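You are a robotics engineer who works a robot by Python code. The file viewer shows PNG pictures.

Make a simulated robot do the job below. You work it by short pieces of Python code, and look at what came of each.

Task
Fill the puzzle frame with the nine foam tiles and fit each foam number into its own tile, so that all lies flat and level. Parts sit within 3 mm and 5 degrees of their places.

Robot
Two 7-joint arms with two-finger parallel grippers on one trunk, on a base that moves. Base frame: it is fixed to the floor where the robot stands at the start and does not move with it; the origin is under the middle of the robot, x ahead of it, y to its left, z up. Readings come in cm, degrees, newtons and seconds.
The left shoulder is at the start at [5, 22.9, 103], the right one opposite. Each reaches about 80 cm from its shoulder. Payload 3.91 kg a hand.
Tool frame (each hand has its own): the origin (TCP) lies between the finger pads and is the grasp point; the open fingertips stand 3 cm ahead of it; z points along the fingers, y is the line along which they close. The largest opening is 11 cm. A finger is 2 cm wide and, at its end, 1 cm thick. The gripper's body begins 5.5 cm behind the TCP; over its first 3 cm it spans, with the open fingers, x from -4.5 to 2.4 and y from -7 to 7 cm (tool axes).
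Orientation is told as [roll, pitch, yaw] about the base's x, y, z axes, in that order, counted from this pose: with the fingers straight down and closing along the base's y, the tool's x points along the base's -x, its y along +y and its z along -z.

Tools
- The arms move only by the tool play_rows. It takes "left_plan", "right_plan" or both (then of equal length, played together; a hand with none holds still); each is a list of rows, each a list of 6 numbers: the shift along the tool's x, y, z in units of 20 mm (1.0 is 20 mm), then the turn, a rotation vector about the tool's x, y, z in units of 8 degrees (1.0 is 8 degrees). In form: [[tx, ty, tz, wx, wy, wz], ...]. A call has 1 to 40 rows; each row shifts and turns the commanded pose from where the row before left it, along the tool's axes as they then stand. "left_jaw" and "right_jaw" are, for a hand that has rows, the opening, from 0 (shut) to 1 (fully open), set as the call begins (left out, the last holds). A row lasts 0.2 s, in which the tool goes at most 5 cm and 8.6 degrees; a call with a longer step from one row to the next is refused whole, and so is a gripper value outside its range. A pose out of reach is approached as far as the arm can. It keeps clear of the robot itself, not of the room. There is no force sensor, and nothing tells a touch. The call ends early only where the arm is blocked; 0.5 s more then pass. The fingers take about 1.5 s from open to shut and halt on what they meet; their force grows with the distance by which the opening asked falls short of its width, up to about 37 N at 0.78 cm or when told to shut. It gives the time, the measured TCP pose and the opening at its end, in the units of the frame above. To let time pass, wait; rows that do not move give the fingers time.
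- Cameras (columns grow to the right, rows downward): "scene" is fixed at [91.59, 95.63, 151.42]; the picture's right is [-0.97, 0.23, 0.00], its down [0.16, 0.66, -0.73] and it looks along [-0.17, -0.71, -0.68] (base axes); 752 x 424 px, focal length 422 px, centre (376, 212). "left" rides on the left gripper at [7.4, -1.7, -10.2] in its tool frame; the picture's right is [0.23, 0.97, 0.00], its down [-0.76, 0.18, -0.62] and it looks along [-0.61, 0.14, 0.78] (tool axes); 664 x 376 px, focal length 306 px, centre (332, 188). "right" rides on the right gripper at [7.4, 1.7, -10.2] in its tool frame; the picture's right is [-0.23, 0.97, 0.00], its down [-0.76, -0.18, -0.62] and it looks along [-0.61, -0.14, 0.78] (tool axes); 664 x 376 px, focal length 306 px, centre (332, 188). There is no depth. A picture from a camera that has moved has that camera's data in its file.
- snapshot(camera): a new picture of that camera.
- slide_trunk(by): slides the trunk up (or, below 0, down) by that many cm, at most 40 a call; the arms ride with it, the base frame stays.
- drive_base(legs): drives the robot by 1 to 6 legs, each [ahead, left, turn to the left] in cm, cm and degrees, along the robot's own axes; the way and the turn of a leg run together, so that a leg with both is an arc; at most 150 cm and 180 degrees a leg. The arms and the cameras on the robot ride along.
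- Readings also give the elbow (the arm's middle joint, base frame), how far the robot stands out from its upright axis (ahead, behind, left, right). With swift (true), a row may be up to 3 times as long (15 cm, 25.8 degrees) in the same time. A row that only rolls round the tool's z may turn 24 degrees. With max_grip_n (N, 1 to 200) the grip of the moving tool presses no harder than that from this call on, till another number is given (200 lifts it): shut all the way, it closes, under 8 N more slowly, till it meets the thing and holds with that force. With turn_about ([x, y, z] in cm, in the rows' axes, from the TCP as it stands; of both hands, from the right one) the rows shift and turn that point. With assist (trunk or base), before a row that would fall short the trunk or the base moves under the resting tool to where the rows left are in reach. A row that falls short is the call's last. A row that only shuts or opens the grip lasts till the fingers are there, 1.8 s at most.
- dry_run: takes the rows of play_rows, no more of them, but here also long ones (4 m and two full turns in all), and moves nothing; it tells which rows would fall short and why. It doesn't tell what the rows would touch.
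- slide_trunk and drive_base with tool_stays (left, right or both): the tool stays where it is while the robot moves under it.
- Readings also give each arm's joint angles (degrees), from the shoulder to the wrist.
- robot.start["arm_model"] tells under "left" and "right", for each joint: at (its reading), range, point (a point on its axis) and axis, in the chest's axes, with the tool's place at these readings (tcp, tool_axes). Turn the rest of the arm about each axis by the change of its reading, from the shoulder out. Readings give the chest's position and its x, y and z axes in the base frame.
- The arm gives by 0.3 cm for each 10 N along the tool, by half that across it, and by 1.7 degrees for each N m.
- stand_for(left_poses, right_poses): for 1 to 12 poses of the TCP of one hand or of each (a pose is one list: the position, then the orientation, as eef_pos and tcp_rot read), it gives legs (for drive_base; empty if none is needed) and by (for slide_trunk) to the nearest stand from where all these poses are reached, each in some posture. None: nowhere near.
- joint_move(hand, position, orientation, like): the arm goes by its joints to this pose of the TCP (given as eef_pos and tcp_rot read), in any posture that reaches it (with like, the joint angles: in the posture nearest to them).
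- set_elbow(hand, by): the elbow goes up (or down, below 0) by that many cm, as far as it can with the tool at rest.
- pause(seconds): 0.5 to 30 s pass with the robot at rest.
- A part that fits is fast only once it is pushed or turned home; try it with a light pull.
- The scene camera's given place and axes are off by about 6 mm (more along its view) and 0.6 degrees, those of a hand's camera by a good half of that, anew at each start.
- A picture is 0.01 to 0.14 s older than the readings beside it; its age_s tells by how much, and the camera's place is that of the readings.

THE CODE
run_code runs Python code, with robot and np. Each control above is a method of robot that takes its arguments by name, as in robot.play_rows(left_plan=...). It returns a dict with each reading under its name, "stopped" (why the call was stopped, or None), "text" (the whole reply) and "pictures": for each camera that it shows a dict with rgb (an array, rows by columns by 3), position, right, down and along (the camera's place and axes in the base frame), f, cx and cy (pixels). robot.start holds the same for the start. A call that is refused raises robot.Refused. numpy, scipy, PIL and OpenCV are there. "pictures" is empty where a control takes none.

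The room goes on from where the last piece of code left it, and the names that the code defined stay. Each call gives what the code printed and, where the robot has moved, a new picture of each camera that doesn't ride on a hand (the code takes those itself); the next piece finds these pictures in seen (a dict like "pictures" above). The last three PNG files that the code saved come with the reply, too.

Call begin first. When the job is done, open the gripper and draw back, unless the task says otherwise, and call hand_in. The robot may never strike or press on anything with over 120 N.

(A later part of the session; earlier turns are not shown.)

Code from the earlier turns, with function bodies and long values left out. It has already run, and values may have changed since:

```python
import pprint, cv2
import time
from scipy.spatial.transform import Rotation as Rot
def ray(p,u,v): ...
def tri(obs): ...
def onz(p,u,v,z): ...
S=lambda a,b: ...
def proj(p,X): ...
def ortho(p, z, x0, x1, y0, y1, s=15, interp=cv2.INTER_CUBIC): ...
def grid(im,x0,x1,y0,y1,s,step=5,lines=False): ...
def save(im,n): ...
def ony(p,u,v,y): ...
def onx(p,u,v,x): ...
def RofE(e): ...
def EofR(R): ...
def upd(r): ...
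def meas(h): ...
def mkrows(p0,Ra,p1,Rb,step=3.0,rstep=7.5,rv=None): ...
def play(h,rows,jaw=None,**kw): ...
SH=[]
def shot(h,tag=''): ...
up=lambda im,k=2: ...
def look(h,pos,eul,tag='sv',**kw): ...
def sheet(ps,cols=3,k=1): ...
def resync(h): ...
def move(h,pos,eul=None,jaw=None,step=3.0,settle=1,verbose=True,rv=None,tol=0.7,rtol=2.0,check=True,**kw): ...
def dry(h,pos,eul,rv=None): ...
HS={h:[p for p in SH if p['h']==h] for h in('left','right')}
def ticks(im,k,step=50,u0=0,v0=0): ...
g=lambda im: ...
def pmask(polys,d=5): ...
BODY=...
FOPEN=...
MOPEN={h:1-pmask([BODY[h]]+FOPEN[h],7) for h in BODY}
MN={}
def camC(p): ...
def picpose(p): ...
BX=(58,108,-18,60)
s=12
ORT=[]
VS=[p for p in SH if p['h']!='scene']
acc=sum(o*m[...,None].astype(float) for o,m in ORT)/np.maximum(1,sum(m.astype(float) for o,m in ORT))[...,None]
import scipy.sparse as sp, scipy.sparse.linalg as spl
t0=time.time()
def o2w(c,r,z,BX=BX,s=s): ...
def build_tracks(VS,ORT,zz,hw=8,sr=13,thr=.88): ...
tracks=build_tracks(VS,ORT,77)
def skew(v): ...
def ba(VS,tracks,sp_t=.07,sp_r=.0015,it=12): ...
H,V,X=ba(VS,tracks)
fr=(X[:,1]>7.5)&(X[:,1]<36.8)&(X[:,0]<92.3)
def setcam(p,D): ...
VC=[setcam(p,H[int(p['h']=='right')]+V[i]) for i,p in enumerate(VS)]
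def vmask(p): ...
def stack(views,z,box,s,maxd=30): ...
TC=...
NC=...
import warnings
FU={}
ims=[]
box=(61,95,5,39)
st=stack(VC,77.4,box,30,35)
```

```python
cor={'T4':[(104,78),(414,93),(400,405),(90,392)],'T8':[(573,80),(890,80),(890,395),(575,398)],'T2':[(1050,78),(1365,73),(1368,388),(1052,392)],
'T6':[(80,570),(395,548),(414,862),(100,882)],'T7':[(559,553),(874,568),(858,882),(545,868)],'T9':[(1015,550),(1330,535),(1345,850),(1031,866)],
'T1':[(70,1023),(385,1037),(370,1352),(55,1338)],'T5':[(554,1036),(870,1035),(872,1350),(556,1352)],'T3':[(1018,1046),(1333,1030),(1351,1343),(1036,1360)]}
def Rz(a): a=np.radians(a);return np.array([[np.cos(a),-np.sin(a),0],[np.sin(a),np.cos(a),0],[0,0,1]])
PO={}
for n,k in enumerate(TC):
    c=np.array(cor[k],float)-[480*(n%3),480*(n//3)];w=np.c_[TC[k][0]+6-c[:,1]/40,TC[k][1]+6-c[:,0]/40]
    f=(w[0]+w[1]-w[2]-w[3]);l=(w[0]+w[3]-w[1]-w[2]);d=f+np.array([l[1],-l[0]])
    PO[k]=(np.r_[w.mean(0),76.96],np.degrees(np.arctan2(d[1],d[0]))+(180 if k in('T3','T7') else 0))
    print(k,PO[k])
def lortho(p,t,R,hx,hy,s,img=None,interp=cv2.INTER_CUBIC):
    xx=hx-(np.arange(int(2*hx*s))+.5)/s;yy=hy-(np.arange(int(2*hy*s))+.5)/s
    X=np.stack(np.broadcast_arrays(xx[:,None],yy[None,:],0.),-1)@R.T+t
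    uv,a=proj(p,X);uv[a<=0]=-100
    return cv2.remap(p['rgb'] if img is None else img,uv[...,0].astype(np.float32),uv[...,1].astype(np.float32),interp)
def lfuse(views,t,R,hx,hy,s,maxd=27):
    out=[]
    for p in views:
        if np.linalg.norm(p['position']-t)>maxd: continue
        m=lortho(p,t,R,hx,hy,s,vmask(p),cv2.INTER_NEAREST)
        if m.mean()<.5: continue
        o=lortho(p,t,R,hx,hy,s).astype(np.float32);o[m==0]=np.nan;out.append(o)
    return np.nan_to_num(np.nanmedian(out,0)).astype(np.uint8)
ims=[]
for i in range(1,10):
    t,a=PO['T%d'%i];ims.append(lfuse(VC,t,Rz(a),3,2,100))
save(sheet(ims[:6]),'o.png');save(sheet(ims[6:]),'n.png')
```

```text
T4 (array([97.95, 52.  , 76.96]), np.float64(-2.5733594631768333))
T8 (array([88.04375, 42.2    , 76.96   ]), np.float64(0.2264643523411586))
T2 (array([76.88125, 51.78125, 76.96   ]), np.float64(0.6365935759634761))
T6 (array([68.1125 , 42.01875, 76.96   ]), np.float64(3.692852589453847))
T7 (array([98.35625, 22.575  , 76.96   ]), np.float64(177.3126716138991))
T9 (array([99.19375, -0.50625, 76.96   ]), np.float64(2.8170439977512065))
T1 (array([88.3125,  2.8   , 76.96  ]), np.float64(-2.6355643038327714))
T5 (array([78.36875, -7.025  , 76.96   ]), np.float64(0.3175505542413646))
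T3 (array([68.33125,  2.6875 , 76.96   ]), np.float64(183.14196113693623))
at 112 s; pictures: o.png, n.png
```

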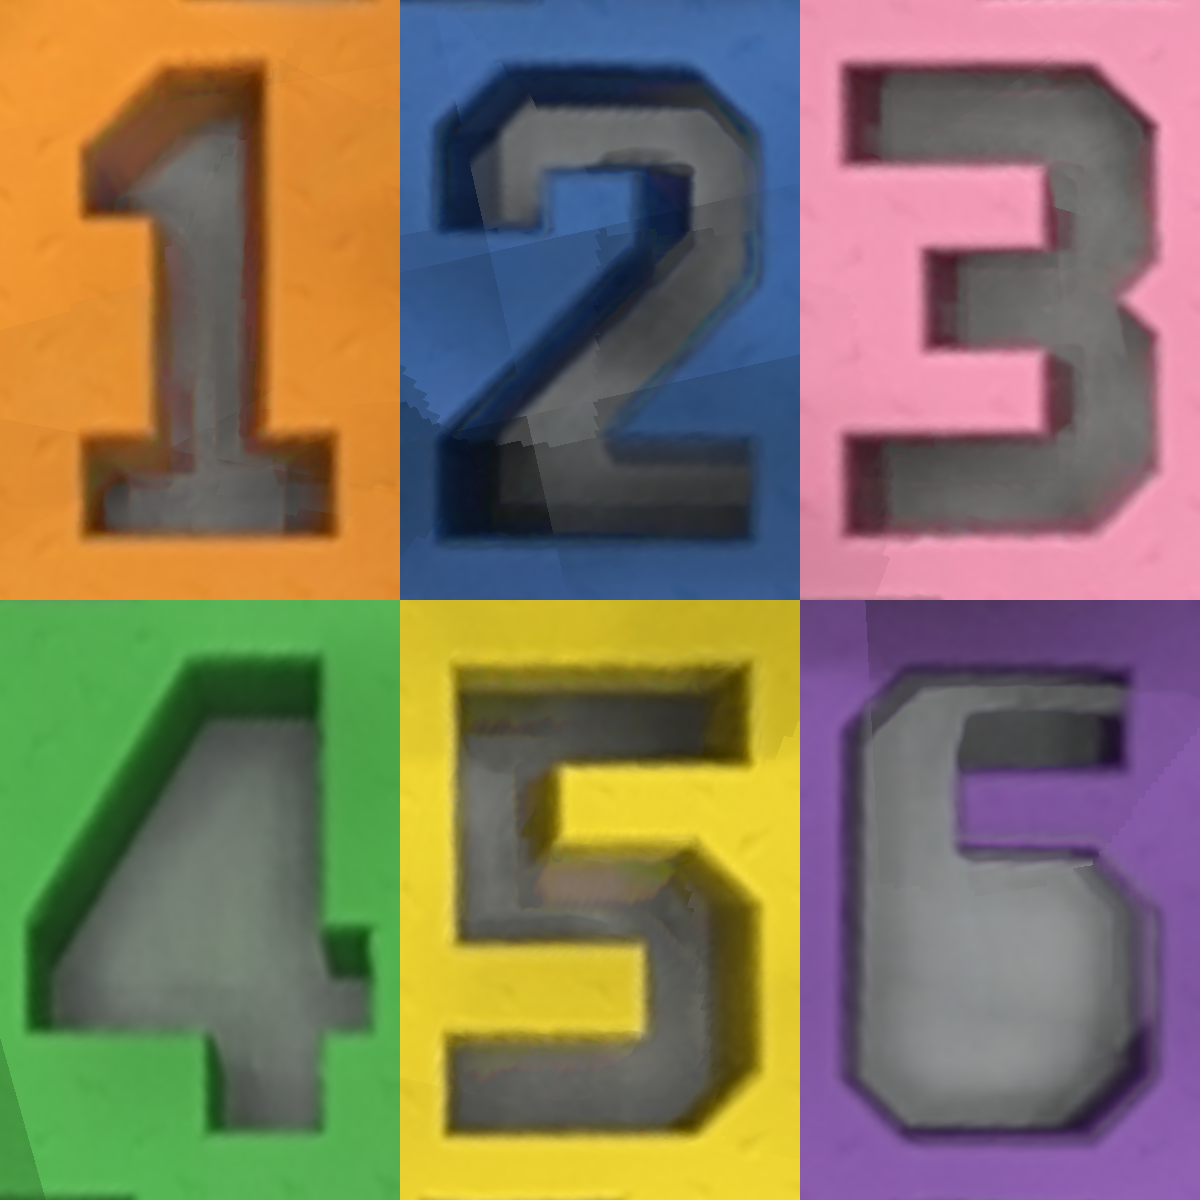

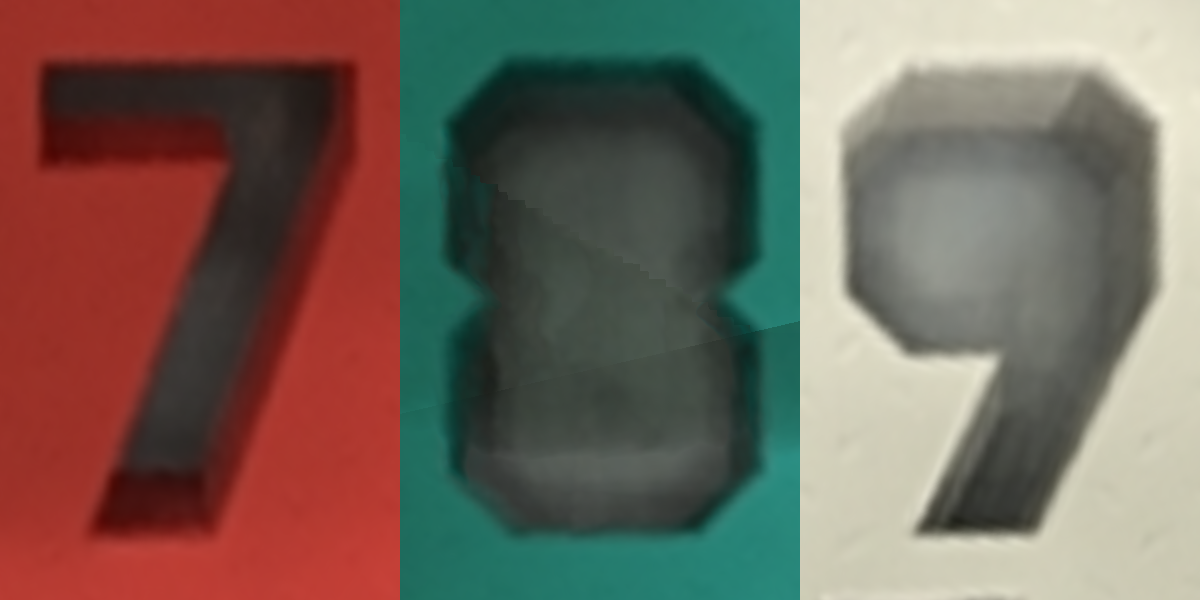

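```python
lib=r'''
import numpy as np, cv2
from scipy.spatial.transform import Rotation as Rot
import scipy.sparse as sp, scipy.sparse.linalg as spl
from scipy.ndimage import map_coordinates
def area(r): return .5*np.sum(r[:,0]*np.roll(r[:,1],-1)-r[:,1]*np.roll(r[:,0],-1))
def orient(r,ccw): r=np.array(r,float); return r if (area(r)>0)==ccw else r[::-1].copy()
def offset(r,d):
    e=np.roll(r,-1,0)-r;e/=np.linalg.norm(e,axis=1)[:,None];n=np.c_[e[:,1],-e[:,0]];n0=np.roll(n,1,0)
    return r+d*(n+n0)/(1+(n*n0).sum(1))[:,None]
class Obj:
    def __init__(s,name,rings,t,R,th=1.0):
        s.name=name;s.t=np.array(t,float);s.R=np.array(R,float);s.th=th;s.setrings(rings);s.placed=False
    def setrings(s,rings):
        rings=[orient(r,i==0) for i,r in enumerate(rings)];s.V=np.vstack(rings);s.sl=[];E=[];k=0
        for r in rings:
            n=len(r);s.sl.append(slice(k,k+n));E+=[(k+i,k+(i+1)%n) for i in range(n)];k+=n
        s.E=np.array(E);s.V0=s.V.copy();s.build()
    @property
    def rings(s): return [s.V[q] for q in s.sl]
    @property
    def yaw(s): return float(np.degrees(np.arctan2(s.R[1,0],s.R[0,0])))
    def build(s,ds=.2):
        s.h=np.abs(s.V).max()+2.5;s.k=50 if s.h<10 else 30;n=int(2*s.h*s.k);m=np.zeros((n,n),np.uint8)
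        for i,r in enumerate(s.rings): cv2.fillPoly(m,[np.round((r[:,::-1]+s.h)*s.k*16).astype(np.int32)],int(i==0),shift=4)
        s.S=(cv2.distanceTransform(1-m,cv2.DIST_L2,5)-cv2.distanceTransform(m,cv2.DIST_L2,5))/s.k
        ei=[];al=[]
        for j,(a,b) in enumerate(s.E):
            L=np.linalg.norm(s.V[a]-s.V[b]);mg=.17
            if L<.4: continue
            k=max(1,int((L-2*mg)/ds)+1);u=(np.linspace(mg,L-mg,k) if k>1 else np.array([L/2]))/L
            ei+=[j]*k;al+=list(u)
        s.ei=np.array(ei);s.al=np.array(al)
    def sdf(s,xy):
        i=np.clip(np.round((xy+s.h)*s.k).astype(int),0,len(s.S)-1);return s.S[i[...,0],i[...,1]]
    def loc(s,X): return (X-s.t)@s.R
    def wor(s,xy,z=0.): 
        xy=np.asarray(xy,float);return np.concatenate([xy,np.broadcast_to(np.asarray(z,float)[...,None],xy.shape[:-1]+(1,))],-1)@s.R.T+s.t
    def at(s,t,R):
        import copy;o=copy.copy(s);o.t=np.array(t,float);o.R=np.array(R,float);return o
def skew(v):
    S=np.zeros(v.shape[:-1]+(3,3));S[...,0,1]=-v[...,2];S[...,0,2]=v[...,1];S[...,1,0]=v[...,2];S[...,1,2]=-v[...,0];S[...,2,0]=-v[...,1];S[...,2,1]=v[...,0];return S
F=306.5;CX=331.5;CY=187.5
class View:
    def __init__(s,rgb,pos,C,mask,p=None):
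        s.rgb=rgb;s.pos=np.array(pos,float);s.C=np.array(C,float);s.mask=mask;s.p=p;s.pos0=s.pos.copy();s.C0=s.C.copy()
    def pr(s,X):
        Y=(X-s.pos)@s.C;z=np.maximum(Y[...,2],1e-3);return np.stack([CX+F*Y[...,0]/z,CY+F*Y[...,1]/z],-1)
    def d(s): return dict(rgb=s.rgb,position=s.pos,right=s.C[:,0],down=s.C[:,1],along=s.C[:,2],f=F,cx=CX,cy=CY)
def blocked(X,cam,o,mg=.0):
    a=o.loc(X);c=o.loc(cam);d=c-a;d=d/np.maximum(d[:,2:],1e-3);b=np.zeros(len(X),bool)
    for z in np.linspace(-o.th,0,7):
        k=z-a[:,2];b|=(k>.08)&(o.sdf(a[:,:2]+d[:,:2]*k[:,None])<mg)
    return b
def measure(v,o,occ,rng=2.5,bottom=True,maxd=34,gmin=5,sel=None,adj=True):
    if np.linalg.norm(o.t-v.pos)>maxd+o.h: return None
    ei=o.ei;al=o.al
    a=o.V[o.E[ei,0]];b=o.V[o.E[ei,1]];x=a+(b-a)*al[:,None];e=(b-a)/np.linalg.norm(b-a,axis=1)[:,None];nl=np.c_[e[:,1],-e[:,0]]
    X=o.wor(x);u=v.pr(X);T=v.pr(o.wor(x+.01*e))-u;T/=np.linalg.norm(T,axis=1)[:,None]+1e-12;N=np.c_[T[:,1],-T[:,0]]
    sc=((v.pr(o.wor(x+.01*nl))-u)*N).sum(1)*100;N*=np.sign(sc)[:,None];sc=np.abs(sc)+1e-6
    ub=v.pr(o.wor(x,-o.th));sep=((ub-u)*N).sum(1)
    top=(sep<.4)|(sep>3.5);bot=(sep>3.5)&bottom
    if sel is not None: q=sel(x,sep);top&=q;bot&=q
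    idx=np.r_[np.nonzero(top)[0],np.nonzero(bot)[0]];isb=np.r_[np.zeros(top.sum()),np.ones(bot.sum())]
    if not len(idx): return None
    x=x[idx];nl=nl[idx];N=N[idx];T=T[idx];sc=sc[idx];X=o.wor(x,-o.th*isb);u=v.pr(X)
    ok=(((X-v.pos)@v.C[:,2])>3)&(np.linalg.norm(X-v.pos,axis=1)<maxd)
    for k in(-rng-1,0,rng+1):
        w=np.round(u+N*k).astype(int);ins=(w[:,0]>=1)&(w[:,0]<663)&(w[:,1]>=1)&(w[:,1]<375);ok&=ins
        ok&=v.mask[np.clip(w[:,1],0,375),np.clip(w[:,0],0,663)]>0
    idx,isb,x,nl,N,T,sc,X,u=[q[ok] for q in(idx,isb,x,nl,N,T,sc,X,u)]
    if not len(idx): return None
    ok=np.ones(len(idx),bool);Xo=o.wor(x+nl*(2.5/sc)[:,None],-o.th*isb)
    ok&=~((isb>0)&(blocked(Xo,v.pos,o,.0)|blocked(o.wor(x+nl*.05,-o.th*isb),v.pos,o,0)))
    for q in occ:
        if q is o or q.name==o.name or np.linalg.norm(q.t[:2]-o.t[:2])>1.42*(q.h+o.h): continue
        ok&=~blocked(X,v.pos,q,.15)&~blocked(Xo,v.pos,q,.05)
        l=q.loc(X)
        near=(q.sdf(l[:,:2])<.3)&(l[:,2]<.15)&(l[:,2]>-q.th-.15)
        ok&=~(near&((isb>0)|adj))
    idx,isb,x,N,T,u=[q[ok] for q in(idx,isb,x,N,T,u)]
    if not len(idx): return None
    ks=np.arange(-rng-1,rng+1.01,.25)
    pts=u[:,None,None]+N[:,None,None]*ks[None,:,None,None]+T[:,None,None]*np.array([-1.2,0,1.2])[None,None,:,None]
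    if not hasattr(v,'f32'): v.f32=v.rgb.astype(np.float32)
    pf=cv2.remap(v.f32,pts[...,0].reshape(len(u),-1).astype(np.float32),pts[...,1].reshape(len(u),-1).astype(np.float32),cv2.INTER_CUBIC,borderMode=cv2.BORDER_REPLICATE).reshape(len(u),len(ks),3,3).mean(2)
    g=np.linalg.norm(pf[:,6:]-pf[:,:-6],axis=2)/1.5;kk=ks[3:-3]
    pk=np.zeros_like(g,bool);pk[:,1:-1]=(g[:,1:-1]>=g[:,2:])&(g[:,1:-1]>g[:,:-2])
    scr=np.where(pk,np.minimum(g,45)*np.exp(-.5*(kk/(rng*.8))**2),0);j=np.clip(scr.argmax(1),1,len(kk)-2);r=np.arange(len(j))
    g0=g[r,j];dj=.5*(g[r,j-1]-g[r,j+1])/(g[r,j-1]+g[r,j+1]-2*g0-1e-9);d=kk[j]+.25*np.clip(dj,-1,1)
    ok=(scr[r,j]>0)&(g0>gmin)
    return dict(v=v,o=o,ei=ei[idx][ok],al=al[idx][ok],isb=isb[ok],N=N[ok],q=(u+N*d[:,None])[ok],w=np.minimum(1,g0[ok]/25)*np.where(isb[ok]>0,.6,1),d=d[ok],n=len(ok),crease=(sep[idx][ok]>1)&(isb[ok]==0))
def lin(m):
    v=m['v'];o=m['o'];E=o.E[m['ei']];x=o.V[E[:,0]]*(1-m['al'])[:,None]+o.V[E[:,1]]*m['al'][:,None]
    X=o.wor(x,-o.th*m['isb']);Y=(X-v.pos)@v.C;r=((v.pr(X)-m['q'])*m['N']).sum(1)
    N=m['N'];gY=np.c_[F*N/Y[:,2:],-F*(N*Y[:,:2]).sum(1)/Y[:,2]**2];gX=gY@v.C.T
    Jv=np.c_[-gY,np.cross(gY,Y)]      # camera-frame shift, turn
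    Jo=np.c_[gX,np.cross(X-o.t,gX)]   # world shift, world turn about o.t
    gl=gX@o.R
    return r,Jv,Jo,gl,E
def vupd(v,d): v.pos=v.pos+v.C@d[:3];v.C=v.C@Rot.from_rotvec(d[3:]).as_matrix()
def oupd(o,d): o.t=o.t+d[:3];o.R=Rot.from_rotvec(d[3:]).as_matrix()@o.R
def vdev(v): return np.r_[v.C0.T@(v.pos-v.pos0),Rot.from_matrix(v.C0.T@v.C).as_rotvec()]
def fit(views,objs,occ,fv=None,fo={},rngs=(5,3,2,2),sig=.6,**kw):
    """fv: prior sigmas of the views (cm, rad) or None for fixed; fo: {obj: 6 sigmas}"""
    ov={o:i for i,o in enumerate(fo)};o0={o:(o.t.copy(),o.R.copy()) for o in fo};nv=len(views) if fv is not None else 0;n=6*(nv+len(fo))
    for rng in rngs:
        ms=[(i,measure(v,o,occ,rng,**kw)) for i,v in enumerate(views) for o in objs];ms=[(i,m) for i,m in ms if m is not None and len(m['d'])]
        for it in range(3):
            A=np.zeros((n,n));b=np.zeros(n)
            for i,m in ms:
                r,Jv,Jo,_,_=lin(m);m['r']=r;c=max(.4,rng*.5*.6**it*(1 if rng>2 else .5));w=m['w']**2/(1+(r/c)**2)/sig**2
                J=[];ix=[]
                if nv: J.append(Jv);ix+=list(range(6*i,6*i+6))
                if m['o'] in ov: k=6*(nv+ov[m['o']]);J.append(Jo);ix+=list(range(k,k+6))
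                if not J: continue
                J=np.hstack(J);A[np.ix_(ix,ix)]+=J.T@(J*w[:,None]);b[ix]-=J.T@(w*r)
            pr=np.concatenate([1/np.array(fv,float)**2 for i in range(nv)]+[1/np.array(fo[o],float)**2 for o in fo])
            x0=np.concatenate([vdev(v) for v in views[:nv]]+[np.r_[o.t-o0[o][0],Rot.from_matrix(o.R@o0[o][1].T).as_rotvec()] for o in fo])
            A+=np.diag(pr);d=np.linalg.solve(A,b-pr*x0)
            for i in range(nv): vupd(views[i],d[6*i:6*i+6])
            for o,k in ov.items(): oupd(o,d[6*(nv+k):6*(nv+k)+6])
    st={}
    for i,m in ms:
        r=lin(m)[0];s=st.setdefault(m['o'].name,[0,0,[]]);s[0]+=m['n'];s[1]+=int((np.abs(r)<.7).sum());s[2]+=list(np.abs(r))
    return dict(st={k:(s[0],s[1],round(float(np.median(s[2])),2)) for k,s in st.items()},sd=np.sqrt(np.diag(np.linalg.inv(A))),ms=ms)
def draw(v,objs,k=2,crop=None,bottom=False,cols=None):
    u0,v0,u1,v1=crop or (0,0,664,376);im=cv2.resize(v.rgb[v0:v1,u0:u1],None,fx=k,fy=k,interpolation=cv2.INTER_CUBIC)
    for j,o in enumerate(objs):
        for r in o.rings:
            for z in ([0,-o.th] if bottom else [0]):
                X=o.wor(r,z)
                if ((X-v.pos)@v.C[:,2]).min()<1: continue
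                q=(v.pr(X)-[u0,v0]+.5)*k-.5
                if np.abs(q).max()<2e4: cv2.polylines(im,[np.round(q*16).astype(np.int32)],True,(cols[j] if cols else (255,255,255)) if z==0 else (255,255,0),1,cv2.LINE_AA,4)
    return im
'''
open('lib.py','w').write(lib);exec(lib)
holes={1:[(166,63),(266,63),(266,433),(339,433),(339,538),(82,538),(82,433),(153,433),(153,216),(82,216),(82,148)],
2:[(102,63),(296,63),(360,127),(360,275),(200,435),(355,435),(355,540),(38,540),(38,432),(242,228),(242,170),(147,170),(147,233),(37,233),(37,127)],
3:[(42,63),(294,63),(358,127),(358,262),(322,300),(358,336),(358,470),(294,537),(42,537),(42,434),(245,434),(245,352),(123,352),(123,248),(245,248),(245,166),(42,166)],
4:[(188,57),(322,57),(322,327),(372,327),(372,433),(322,433),(322,535),(207,535),(207,433),(27,433),(27,320)],
5:[(53,62),(350,62),(350,167),(160,167),(160,243),(298,243),(362,305),(362,472),(298,537),(45,537),(45,435),(245,435),(245,345),(53,345)],
6:[(106,63),(330,63),(330,170),(158,170),(158,248),(296,248),(360,310),(360,475),(296,540),(106,540),(42,475),(42,127)],
7:[(40,62),(358,62),(358,155),(213,535),(88,535),(228,167),(40,167)],
8:[(108,58),(297,58),(361,122),(361,260),(324,298),(361,336),(361,472),(298,536),(110,536),(46,472),(46,336),(84,298),(46,260),(46,122)],
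9:[(106,63),(296,63),(360,127),(360,288),(238,535),(116,535),(203,355),(108,355),(44,292),(44,127)]}
holes={k:orient([((300-b)/100,(200-a)/100) for a,b in v],True) for k,v in holes.items()}
# edges top,right,bottom,left : (+1 tab/-1 notch, offset right/down)
ED={1:[(-1,.8),(-1,0),(1,-1.6),(1,.8)],2:[(-1,-1.6),(-1,.8),(-1,-1.6),(1,0)],3:[(-1,.8),(-1,-1.6),(-1,-1.6),(1,.8)],
4:[(-1,-1.6),(-1,-1.6),(-1,-1.6),(1,0)],5:[(1,-1.6),(1,-.8),(-1,-.8),(1,-1.6)],6:[(1,-1.6),(-1,1.6),(-1,0),(-1,-.8)],
7:[(1,-1.6),(1,0),(1,.8),(-1,-.8)],8:[(1,-.8),(-1,-.8),(1,0),(-1,0)],9:[(1,0),(-1,.8),(-1,-.8),(1,-.8)]}
def outline(h,feats,d=.9,nk=.53,tp=.87):
    pts=[]  # (right,down) coordinates, clockwise on the picture
    for c,t,n,sg,fs in [((-h,-h),(1,0),(0,-1),1,feats[0]),((h,-h),(0,1),(1,0),1,feats[1]),((h,h),(-1,0),(0,1),-1,feats[2]),((-h,h),(0,-1),(-1,0),-1,feats[3])]:
        c,t,n=map(np.array,(c,t,n));pts.append(c)
        for ty,of in sorted(fs,key=lambda f:f[1]*sg):
            m=c+t*(h+of*sg);pts+=[m-t*nk,m-t*tp+n*d*ty,m+t*tp+n*d*ty,m+t*nk]
    pts=np.array(pts,float);return orient(np.c_[-pts[:,1],-pts[:,0]],True)
CELL={i:np.array([8.-8*((i-1)//3),8.-8*((i-1)%3)]) for i in range(1,10)}
O={}
for i in range(1,10):
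    t,a=PO['T%d'%i];O['T%d'%i]=Obj('T%d'%i,[offset(outline(4,[[f] for f in ED[i]]),-.05),holes[i]],t,Rz(a))
ff=[[(ED[i][0][0],ED[i][0][1]-CELL[i][1]) for i in(1,2,3)],[(ED[i][1][0],ED[i][1][1]-CELL[i][0]) for i in(3,6,9)],[(ED[i][2][0],ED[i][2][1]-CELL[i][1]) for i in(7,8,9)],[(ED[i][3][0],ED[i][3][1]-CELL[i][0]) for i in(1,4,7)]]
sq=lambda a,b,x=0,y=0:np.array([(x-a,y-b),(x+a,y-b),(x+a,y+b),(x-a,y+b)],float)
O['F']=Obj('F',[sq(14.1,14.1),offset(outline(12,ff),.05)],[77.75,22.42,77.4],Rz(.3))
NP={4:(98.2,43.33,-89),3:(97.2,36.5,-10),1:(89.1,50.65,27),7:(79.63,43.25,-80),5:(67.58,50.47,-.5),6:(98.35,8.75,45),8:(87.45,-4.75,-86),9:(79.58,1.9,99),2:(70.05,-6.42,-41)}
cnt={4:[np.array([(-.4,0.0),(-.4,.85),(1.05,0.0)])],6:[sq(.5,.5,-.92)],8:[sq(.5,.5,-.92),sq(.5,.5,.92)],9:[sq(.5,.5,.92)]}
for i,(x,y,a) in NP.items(): O['N%d'%i]=Obj('N%d'%i,[offset(holes[i],-.09)]+cnt.get(i,[]),[x,y,76.96],Rz(a))
VW=[View(p['rgb'],p['position'],camC(p),vmask(p),VS[i]) for i,p in enumerate(VC)]
for v in VW: vupd(v,np.array([0,0,0,.5/F,-.5/F,0])*1); v.pos0=v.pos.copy();v.C0=v.C.copy()
print(VW[0].pr(np.array([88,42,77.])),proj(VC[0],[88,42,77.])[0])
save(sheet([draw(VW[i],list(O.values()),2,(0,0,664,260)) for i in (0,1,9,13)],2),'o.png')
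```

```text
[319.96498431 133.55104492] [319.96084381 133.53200366]
at 112 s; pictures: none, as the robot has not moved
```

```python
t0=time.time();OL=list(O.values())
n2last=[i for i,v in enumerate(VW)][-3]
for k,o in O.items():
    vs=VW[:n2last]
    r=fit(vs,[o],OL,None,{o:[1,1,.02,1e-5,1e-5,.2]},rngs=(6,4,3,2),bottom=False,maxd=28)
    print(k,o.t.round(2),round(o.yaw,2),r['st'])
print(time.time()-t0)
def gba(VW,objs,it=4,rng=2,vs=.04,skip=lambda i,o:False,sv=(.065,.0012)):
    # unknowns: mounts(12), views(6 each, relative to reading*mount), objects(6+1+2*nV)
    global MT
    nv=len(VW);off={};n=12+6*nv
    for o in objs: off[o]=n;n+=7+2*len(o.V)
    for k in range(it):
        ms=[(i,measure(v,o,objs,rng,maxd=30)) for i,v in enumerate(VW) for o in objs if not skip(i,o)];ms=[(i,m) for i,m in ms if m is not None and m['n']]
        for k2 in range(2):
            A=np.zeros((n,n));b=np.zeros(n);rs=[]
            for i,m in ms:
                r,Jv,Jo,gl,E=lin(m);o=m['o'];rs.append(r);w=m['w']**2/(1+(r/.5)**2)/.8**2
                JV=np.zeros((len(r),len(o.V),2));a=np.arange(len(r));tp=(1-m['isb'])[:,None]
                JV[a,E[:,0]]=gl[:,:2]*(1-m['al'])[:,None];JV[a,E[:,1]]=gl[:,:2]*m['al'][:,None]
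                J=np.c_[Jv,Jo,-gl[:,2]*m['isb'],JV.reshape(len(r),-1)];ix=np.r_[12+6*i+np.arange(6),off[o]+np.arange(7+2*len(o.V))]
                A[np.ix_(ix,ix)]+=J.T@(J*w[:,None]);b[ix]-=J.T@(w*r)
            W=1/np.array([sv[0]]*3+[sv[1]]*3)**2;dv=[]
            for i,v in enumerate(VW):
                h=v.p['h'];pos,C=campose(v.p);e=np.r_[C.T@(v.pos-pos),Rot.from_matrix(C.T@v.C).as_rotvec()];dv.append(e);a=12+6*i+np.arange(6);c=6*(h=='right')+np.arange(6)
                A[a,a]+=W;A[c,c]+=W;A[a,c]-=W;A[c,a]-=W;b[a]-=W*e;b[c]+=W*e
            for o in objs:
                a=off[o]+np.arange(7+2*len(o.V));pr=1/np.r_[1,1,1,1e-5,1e-5,1,1,[vs]*(2*len(o.V))]**2;A[a,a]+=pr;b[a[7:]]-=pr[7:]*(o.V-o.V0).ravel()
            d=np.linalg.solve(A,b)
            MT['left']=MT['left']+d[:6];MT['right']=MT['right']+d[6:12]
            for i,v in enumerate(VW): vupd(v,d[12+6*i:18+6*i])
            for o in objs: q=d[off[o]:];oupd(o,q[:6]);o.th+=q[6];o.V=o.V+q[7:7+2*len(o.V)].reshape(-1,2)
        for o in objs:o.build()
        rs=np.concatenate(rs);print(k,len(rs),np.median(np.abs(rs)),(np.abs(rs)<.7).mean())
    dv=np.array(dv);print('view dev',dv[:,:3].std(0),np.degrees(dv[:,3:].std(0)));print('mount sd',np.sqrt(np.diag(np.linalg.inv(A))[:12]).round(4));return ms
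MT={'left':H[0]+[0,0,0,.5/F,-.5/F,0],'right':H[1]+[0,0,0,.5/F,-.5/F,0]}
def campose(p):
    D=MT[p['h']];C0=camC(p);return p['position']+C0@D[:3],C0@Rot.from_rotvec(D[3:]).as_matrix()
skip=lambda i,o:o.name=='N2' and i>=n2last
ms=gba(VW,OL,it=4,rng=2.5,vs=.05,skip=skip)
for k,o in O.items(): print(k,o.t.round(3),round(o.yaw,2),round(o.th,3),np.abs(o.V-o.V0).max().round(2))
print(MT,time.time()-t0)
save(sheet([draw(VW[i],OL,2,(0,0,664,260)) for i in (0,1,9,13)],2),'o.png')
```

```text
T1 [88.3   2.79 76.94] -2.68 {'T1': (2200, 2018, 0.22)}
T2 [76.84 51.79 76.98] 0.46 {'T2': (1578, 1075, 0.45)}
T3 [68.32  2.68 76.96] -176.61 {'T3': (1311, 1192, 0.24)}
T4 [98.   52.01 76.95] -2.76 {'T4': (647, 560, 0.4)}
T5 [78.37 -7.05 76.95] 0.31 {'T5': (1631, 1458, 0.21)}
T6 [68.07 42.04 76.96] 3.41 {'T6': (1353, 1056, 0.37)}
T7 [98.37 22.55 77.01] 177.43 {'T7': (914, 714, 0.4)}
T8 [88.06 42.19 76.95] 0.32 {'T8': (1431, 1072, 0.38)}
T9 [99.17 -0.51 76.95] 3.04 {'T9': (707, 654, 0.28)}
F [77.74 22.45 77.34] 0.49 {'F': (7431, 2741, 0.81)}
N4 [98.22 43.45 76.94] -88.65 {'N4': (153, 118, 0.4)}
N3 [97.19 36.45 76.96] -11.77 {'N3': (376, 324, 0.29)}
N1 [89.37 50.96 76.94] 25.73 {'N1': (261, 222, 0.32)}
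N7 [79.61 43.3  76.97] -79.45 {'N7': (446, 388, 0.3)}
N5 [67.53 50.55 76.92] 0.92 {'N5': (315, 255, 0.34)}
N6 [98.27  8.79 76.97] 47.53 {'N6': (204, 176, 0.27)}
N8 [87.47 -4.73 76.96] -85.36 {'N8': (654, 525, 0.28)}
N9 [79.62  1.88 76.95] 100.53 {'N9': (675, 582, 0.29)}
N2 [70.04 -6.71 76.95] -46.75 {'N2': (268, 162, 0.58)}
4.286280155181885
0 34931 0.24511055198505846 0.8168389109959635
1 33912 0.20606210537407033 0.8673036093418259
2 33807 0.194070046541433 0.8927441062501849
3 33831 0.19048499180003708 0.8968401761697851
view dev [0.06461305 0.07429827 0.06861814] [0.03596679 0.05857317 0.07322772]
mount sd [0.0174 0.0347 0.0557 0.0005 0.0005 0.0006 0.0175 0.0353 0.0547 0.0005
 0.0005 0.0006]
T1 [88.266  2.756 77.022] -2.57 0.901 0.08
T2 [76.835 51.853 77.029] 0.3 0.943 0.08
T3 [68.306  2.605 77.033] -176.52 0.956 0.08
T4 [98.026 52.091 76.951] -2.8 0.941 0.08
T5 [78.358 -7.094 77.036] 0.49 0.929 0.06
T6 [68.058 42.129 76.957] 3.41 0.929 0.08
T7 [98.451 22.526 76.888] 177.32 0.939 0.05
T8 [88.084 42.255 76.92 ] 0.29 0.945 0.08
T9 [99.152 -0.555 76.998] 2.93 0.869 0.05
F [77.763 22.417 77.314] 0.48 0.79 0.21
N4 [98.269 43.5   76.893] -88.62 0.918 0.1
N3 [97.246 36.497 76.894] -11.93 0.943 0.04
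N1 [89.382 51.017 76.953] 25.44 0.955 0.04
N7 [79.605 43.401 76.955] -79.63 0.914 0.05
N5 [67.532 50.645 76.978] 0.81 0.968 0.07
N6 [98.281  8.736 76.961] 47.58 0.869 0.04
N8 [87.449 -4.778 77.021] -85.1 0.914 0.07
N9 [79.59   1.83  77.043] 100.96 0.925 0.05
N2 [70.038 -6.802 77.028] -48.16 0.925 0.06
{'left': array([-0.22341217,  0.17606561,  0.33070102,  0.00572237, -0.00390267,
       -0.00531499]), 'right': array([ 0.40355524, -0.02000846, -0.40288758, -0.00336378,  0.00676298,
       -0.00192528])} 10.762152194976807
at 112 s; pictures: none, as the robot has not moved
```

```python
save(sheet([draw(VW[i],OL,3,(0,0,660,250)) for i in (10,13)],1),'o.png')
np.set_printoptions(suppress=True,linewidth=200,precision=3)
print(np.c_[O['F'].V0,O['F'].V].round(2))
print(np.c_[O['T5'].V0,O['T5'].V].round(2))
for nm,f in [('sil',lambda m:(m['isb']==0)&~m['crease']),('crease',lambda m:m['crease']),('bot',lambda m:m['isb']>0)]:
    for h in('left','right'):
        r=np.concatenate([lin(m)[0][f(m)] for i,m in ms if m['v'].p['h']==h and m['o'].name!='F']);print(nm,h,len(r),np.median(r).round(3),np.median(np.abs(r)).round(3))
```

```text
[[-14.1  -14.1  -14.12 -14.15]
 [ 14.1  -14.1   14.08 -14.17]
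 [ 14.1   14.1   14.13  14.19]
 [-14.1   14.1  -14.1   14.27]
 [ 12.05  12.05  11.84  11.93]
 [ 12.05   7.66  11.88   7.67]
 [ 11.15   8.    11.21   8.02]
 [ 11.15   6.4   11.2    6.38]
 [ 12.05   6.74  12.14   6.72]
 [ 12.05   2.06  12.15   2.07]
 [ 11.15   2.4   11.19   2.42]
 [ 11.15   0.8   11.19   0.79]
 [ 12.05   1.14  12.12   1.13]
 [ 12.05  -8.34  12.11  -8.29]
 [ 11.15  -8.    11.2   -7.97]
 [ 11.15  -9.6   11.19  -9.62]
 [ 12.05  -9.26  12.1   -9.28]
 [ 12.05 -12.05  12.1  -12.03]
 [ 10.06 -12.05  10.09 -12.01]
 [ 10.4  -11.15  10.42 -11.11]
 [  8.8  -11.15   8.82 -11.1 ]
 [  9.14 -12.05   9.14 -11.93]
 [ -1.14 -12.05  -1.09 -11.93]
 [ -0.8  -11.15  -0.77 -11.06]
 [ -2.4  -11.15  -2.44 -11.04]
 [ -2.06 -12.05  -2.09 -11.93]
 [ -8.34 -12.05  -8.29 -11.92]
 [ -8.   -11.15  -7.96 -11.13]
 [ -9.6  -11.15  -9.61 -11.13]
 [ -9.26 -12.05  -9.27 -11.94]
 [-12.05 -12.05 -12.09 -11.93]
 [-12.05  -7.66 -12.08  -7.66]
 [-11.15  -8.   -11.17  -8.02]
 [-11.15  -6.4  -11.17  -6.36]
 [-12.05  -6.74 -12.09  -6.71]
 [-12.05  -0.6  -12.09  -0.55]
 [-12.95  -0.94 -12.98  -0.9 ]
 [-12.95   0.94 -13.     0.91]
 [-12.05   0.6  -12.08   0.58]
 [-12.05   6.6  -12.05   6.66]
 [-12.95   6.26 -12.94   6.29]
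 [-12.95   8.14 -12.94   8.13]
 [-12.05   7.8  -12.05   7.79]
 [-12.05  12.05 -12.04  11.96]
 [ -7.66  12.05  -7.73  11.97]
 [ -8.    11.15  -8.08  11.06]
 [ -6.4   11.15  -6.35  11.07]
 [ -6.74  12.05  -6.67  11.96]
 [ -0.6   12.05  -0.57  11.94]
 [ -0.94  12.95  -0.88  12.84]
 [  0.94  12.95   0.84  12.86]
 [  0.6   12.05   0.52  11.94]
 [  6.6   12.05   6.64  11.92]
 [  6.26  12.95   6.32  12.83]
 [  8.14  12.95   8.03  12.87]
 [  7.8   12.05   7.71  11.92]]
[[ 2.06  3.95  2.11  3.93]
 [ 2.4   4.85  2.42  4.84]
 [ 0.8   4.85  0.77  4.83]
 [ 1.14  3.95  1.1   3.94]
 [-3.95  3.95 -3.95  3.92]
 [-3.95  1.4  -3.95  1.45]
 [-3.05  1.74 -3.06  1.78]
 [-3.05 -0.14 -3.05 -0.19]
 [-3.95  0.2  -3.96  0.14]
 [-3.95 -3.95 -3.96 -3.94]
 [ 0.34 -3.95  0.34 -3.93]
 [ 0.   -4.85 -0.01 -4.85]
 [ 1.6  -4.85  1.62 -4.84]
 [ 1.26 -3.95  1.3  -3.94]
 [ 3.95 -3.95  3.93 -3.93]
 [ 3.95  1.14  3.94  1.08]
 [ 4.85  0.8   4.83  0.77]
 [ 4.85  2.4   4.83  2.42]
 [ 3.95  2.06  3.95  2.07]
 [ 3.95  3.95  3.94  3.93]
 [ 2.38  1.47  2.34  1.46]
 [ 2.38 -1.5   2.37 -1.49]
 [ 1.33 -1.5   1.35 -1.5 ]
 [ 1.33  0.4   1.34  0.41]
 [ 0.57  0.4   0.57  0.41]
 [ 0.57 -0.98  0.57 -0.97]
 [-0.05 -1.62 -0.06 -1.6 ]
 [-1.72 -1.62 -1.69 -1.6 ]
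 [-2.37 -0.98 -2.35 -0.95]
 [-2.37  1.55 -2.37  1.55]
 [-1.35  1.55 -1.34  1.56]
 [-1.35 -0.45 -1.31 -0.44]
 [-0.45 -0.45 -0.46 -0.44]
 [-0.45  1.47 -0.46  1.45]]
sil left 5726 0.011 0.218
sil right 6757 -0.001 0.143
crease left 2929 0.078 0.158
crease right 3054 0.003 0.199
bot left 2614 -0.002 0.151
bot right 2648 0.037 0.264
at 112 s; pictures: o.png
```

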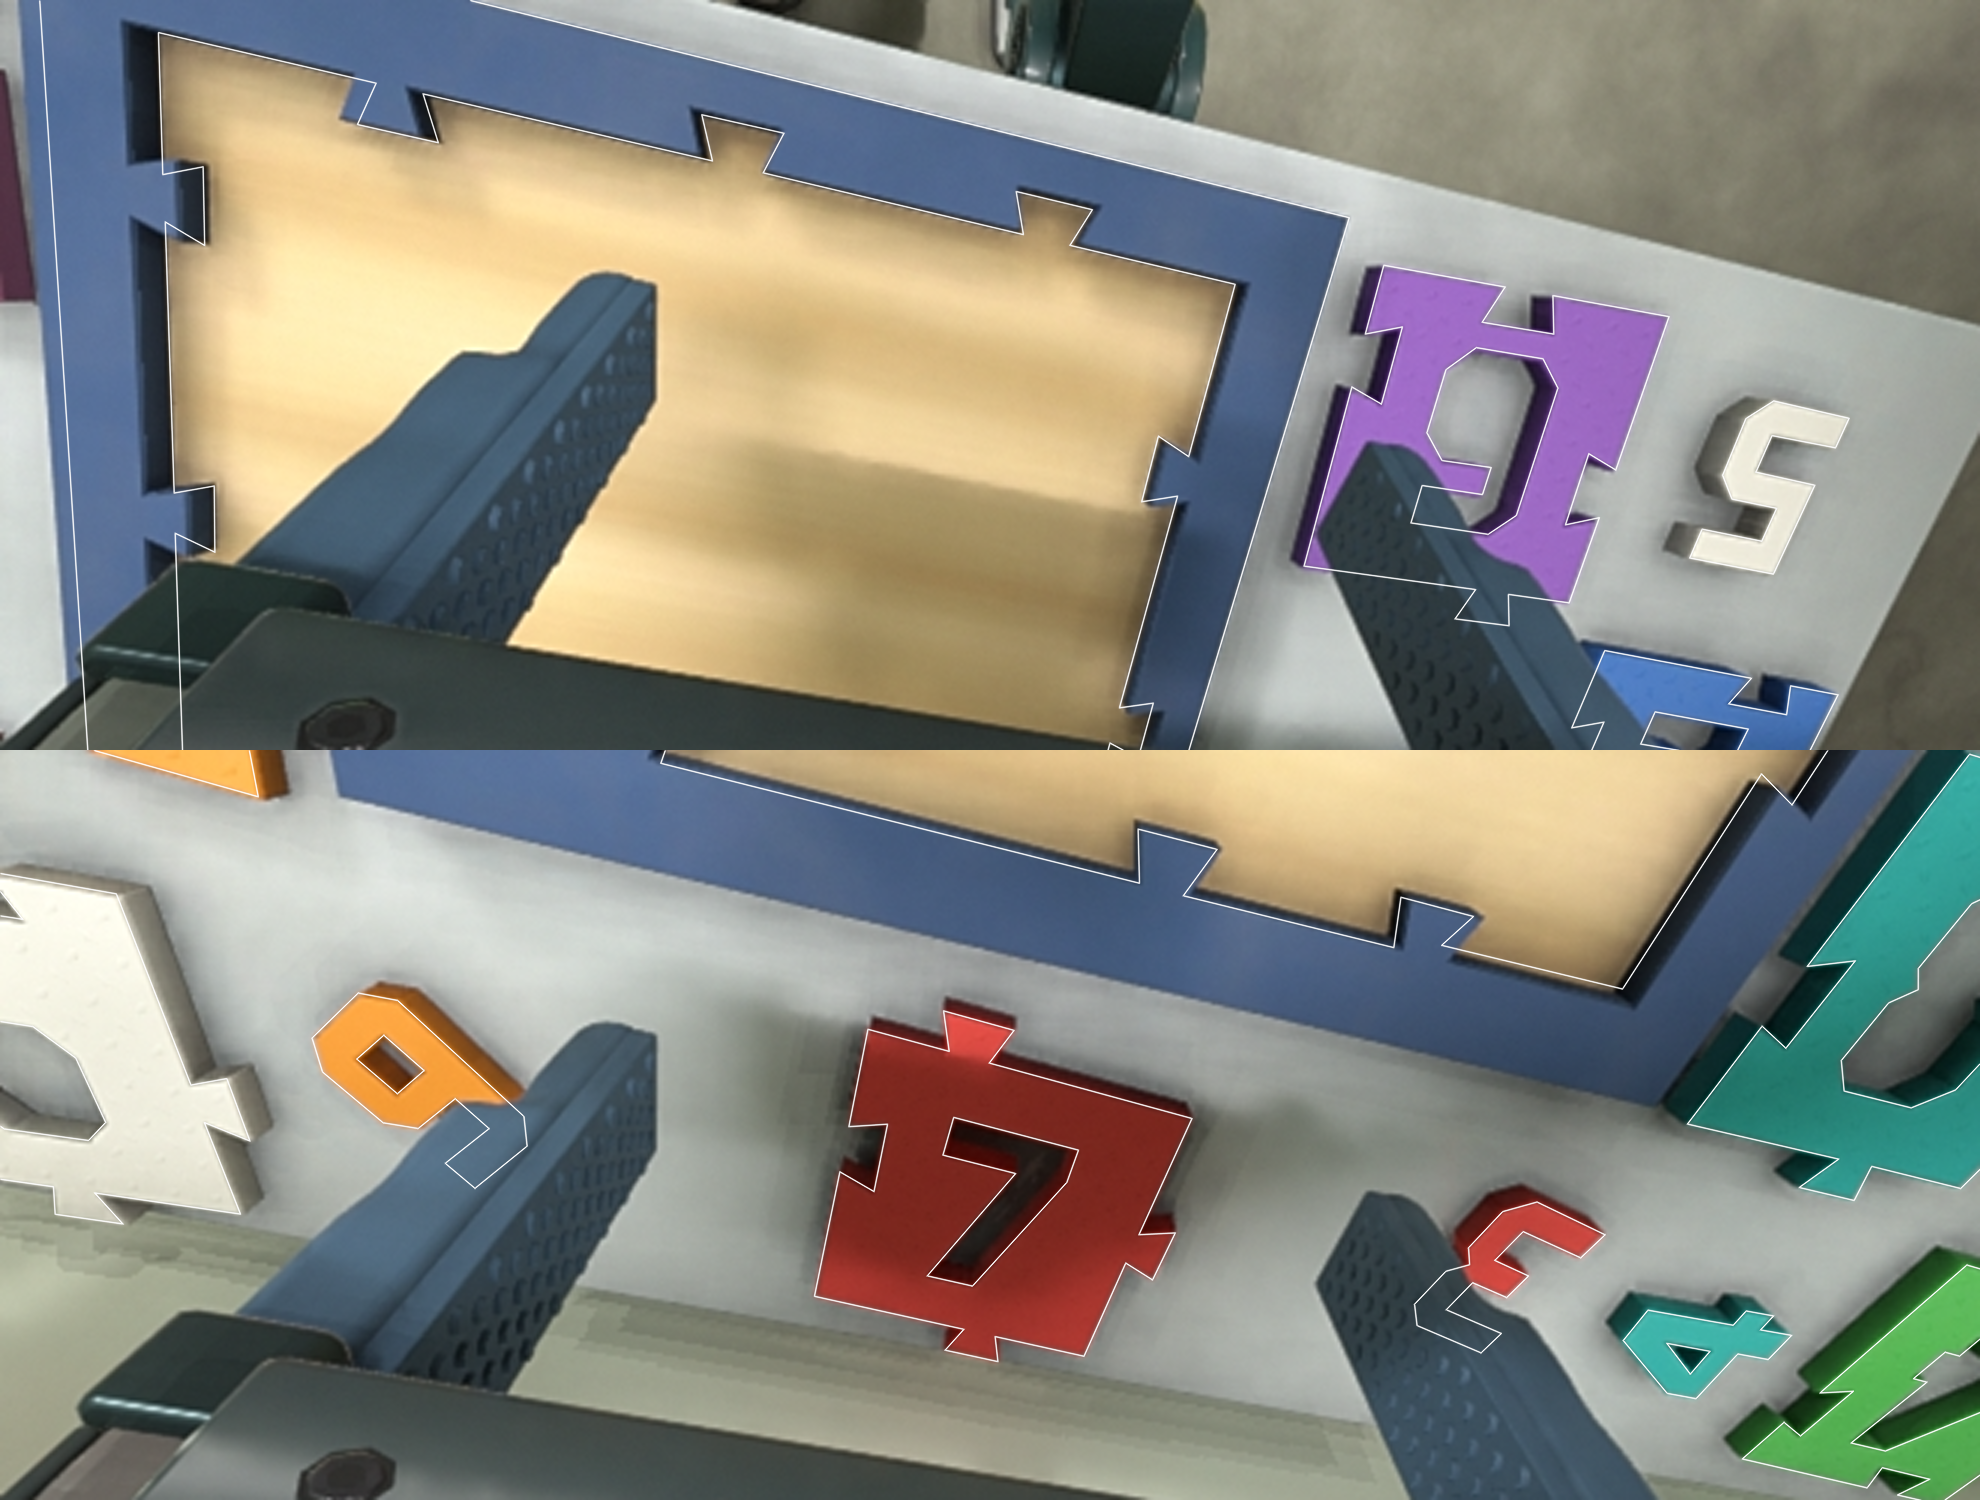

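```python
for o in OL: o.V=o.V0.copy();o.build()
NF=[o for o in OL if o.name!='F']
VW=[View(p['rgb'],p['position'],camC(p),vmask(p),VS[i]) for i,p in enumerate(VC)]
for v in VW: vupd(v,np.array([0,0,0,.5/F,-.5/F,0])*1); v.pos0=v.pos.copy();v.C0=v.C.copy()
MT={'left':H[0]+[0,0,0,.5/F,-.5/F,0],'right':H[1]+[0,0,0,.5/F,-.5/F,0]}
f=O['F'];f.th=.95
for z in (77.5,77.7,77.9,78.1):
    f.t=np.array([77.75,22.42,z]);f.R=Rz(.4)
    r=fit(VW,[f],OL,None,{f:[1,1,.1,1e-5,1e-5,.2]},rngs=(4,3,2,2),bottom=False,maxd=28);print(z,f.t,f.yaw,r['st'])
```

```text
77.5 [77.752 22.475 77.54 ] 0.4655175918217231 {'F': (7760, 2723, 0.86)}
77.7 [77.641 22.446 77.806] 0.5434685699863324 {'F': (7791, 3147, 0.84)}
77.9 [77.65  22.442 77.815] 0.5286826390126074 {'F': (7806, 3100, 0.87)}
78.1 [77.746 22.437 77.847] 0.4830555088753076 {'F': (7946, 2957, 0.93)}
at 112 s; pictures: none, as the robot has not moved
```

```python
res=[]
for z in (77.6,77.75,77.9):
  for cl,out in ((.05,14.0),(.1,14.05),(.15,14.1),(0.05,14.2),(0.15,14.2)):
    f.setrings([sq(out,out),offset(outline(12,ff),cl)]);f.t=np.array([77.7,22.44,z]);f.R=Rz(.5)
    r=fit(VW,[f],OL,None,{f:[1,1,.1,1e-5,1e-5,.2]},rngs=(3,2,2),bottom=False,maxd=26)
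    o_=[];i_=[]
    for i,m in r['ms']:
        rr=lin(m)[0];q=m['ei']<4;o_+=list(rr[q]);i_+=list(rr[~q])
    print(z,cl,out,f.t,round(f.yaw,2),r['st'],'outer',np.median(o_).round(2),np.median(np.abs(o_)).round(2),'inner',np.median(i_).round(2),np.median(np.abs(i_)).round(2))
f.setrings([sq(14.1,14.1),offset(outline(12,ff),.05)]);f.t=np.array([77.7,22.44,77.8])
save(lfuse(VW and VC,f.t,f.R,15,15,50,30),'f.png')
```

```text
77.6 0.05 14.0 [77.688 22.44  77.805] 0.41 {'F': (6255, 4204, 0.45)} outer 0.3 0.38 inner -0.27 0.54
77.6 0.1 14.05 [77.702 22.487 77.682] 0.42 {'F': (6156, 2824, 0.66)} outer 0.39 0.58 inner -0.69 0.83
77.6 0.15 14.1 [77.735 22.482 77.424] 0.53 {'F': (5974, 2615, 0.57)} outer -0.02 0.54 inner -0.03 0.72
77.6 0.05 14.2 [77.683 22.527 77.618] 0.6 {'F': (6033, 1879, 0.9)} outer 0.75 1.04 inner -0.15 0.71
77.6 0.15 14.2 [77.749 22.49  77.373] 0.32 {'F': (6006, 1696, 0.95)} outer 0.82 0.99 inner 0.19 0.81
77.75 0.05 14.0 [77.687 22.438 77.81 ] 0.41 {'F': (6266, 4223, 0.45)} outer 0.32 0.4 inner -0.26 0.53
77.75 0.1 14.05 [77.671 22.491 77.753] 0.38 {'F': (6200, 2914, 0.69)} outer 0.46 0.63 inner -0.64 0.74
77.75 0.15 14.1 [77.733 22.476 77.472] 0.53 {'F': (6078, 2472, 0.62)} outer 0.16 0.59 inner -0.08 0.71
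77.75 0.05 14.2 [77.672 22.441 77.824] 0.46 {'F': (6236, 2200, 0.91)} outer 0.51 1.35 inner -0.21 0.46
77.75 0.15 14.2 [77.721 22.46  77.547] 0.58 {'F': (6145, 1882, 0.84)} outer 0.51 0.86 inner -0.33 0.77
77.9 0.05 14.0 [77.682 22.435 77.824] 0.42 {'F': (6278, 4201, 0.47)} outer 0.4 0.45 inner -0.23 0.49
77.9 0.1 14.05 [77.673 22.457 77.799] 0.52 {'F': (6237, 2285, 0.87)} outer 0.8 0.86 inner -0.79 0.88
77.9 0.15 14.1 [77.695 22.394 77.885] 1.04 {'F': (6327, 1959, 0.94)} outer 0.74 0.94 inner -0.76 0.95
77.9 0.05 14.2 [77.677 22.412 77.902] 0.4 {'F': (6313, 2360, 0.82)} outer -0.14 1.28 inner -0.15 0.5
77.9 0.15 14.2 [77.71  22.391 77.984] 0.9 {'F': (6371, 1735, 0.96)} outer 0.2 0.99 inner -0.78 0.92
at 112 s; pictures: f.png
```

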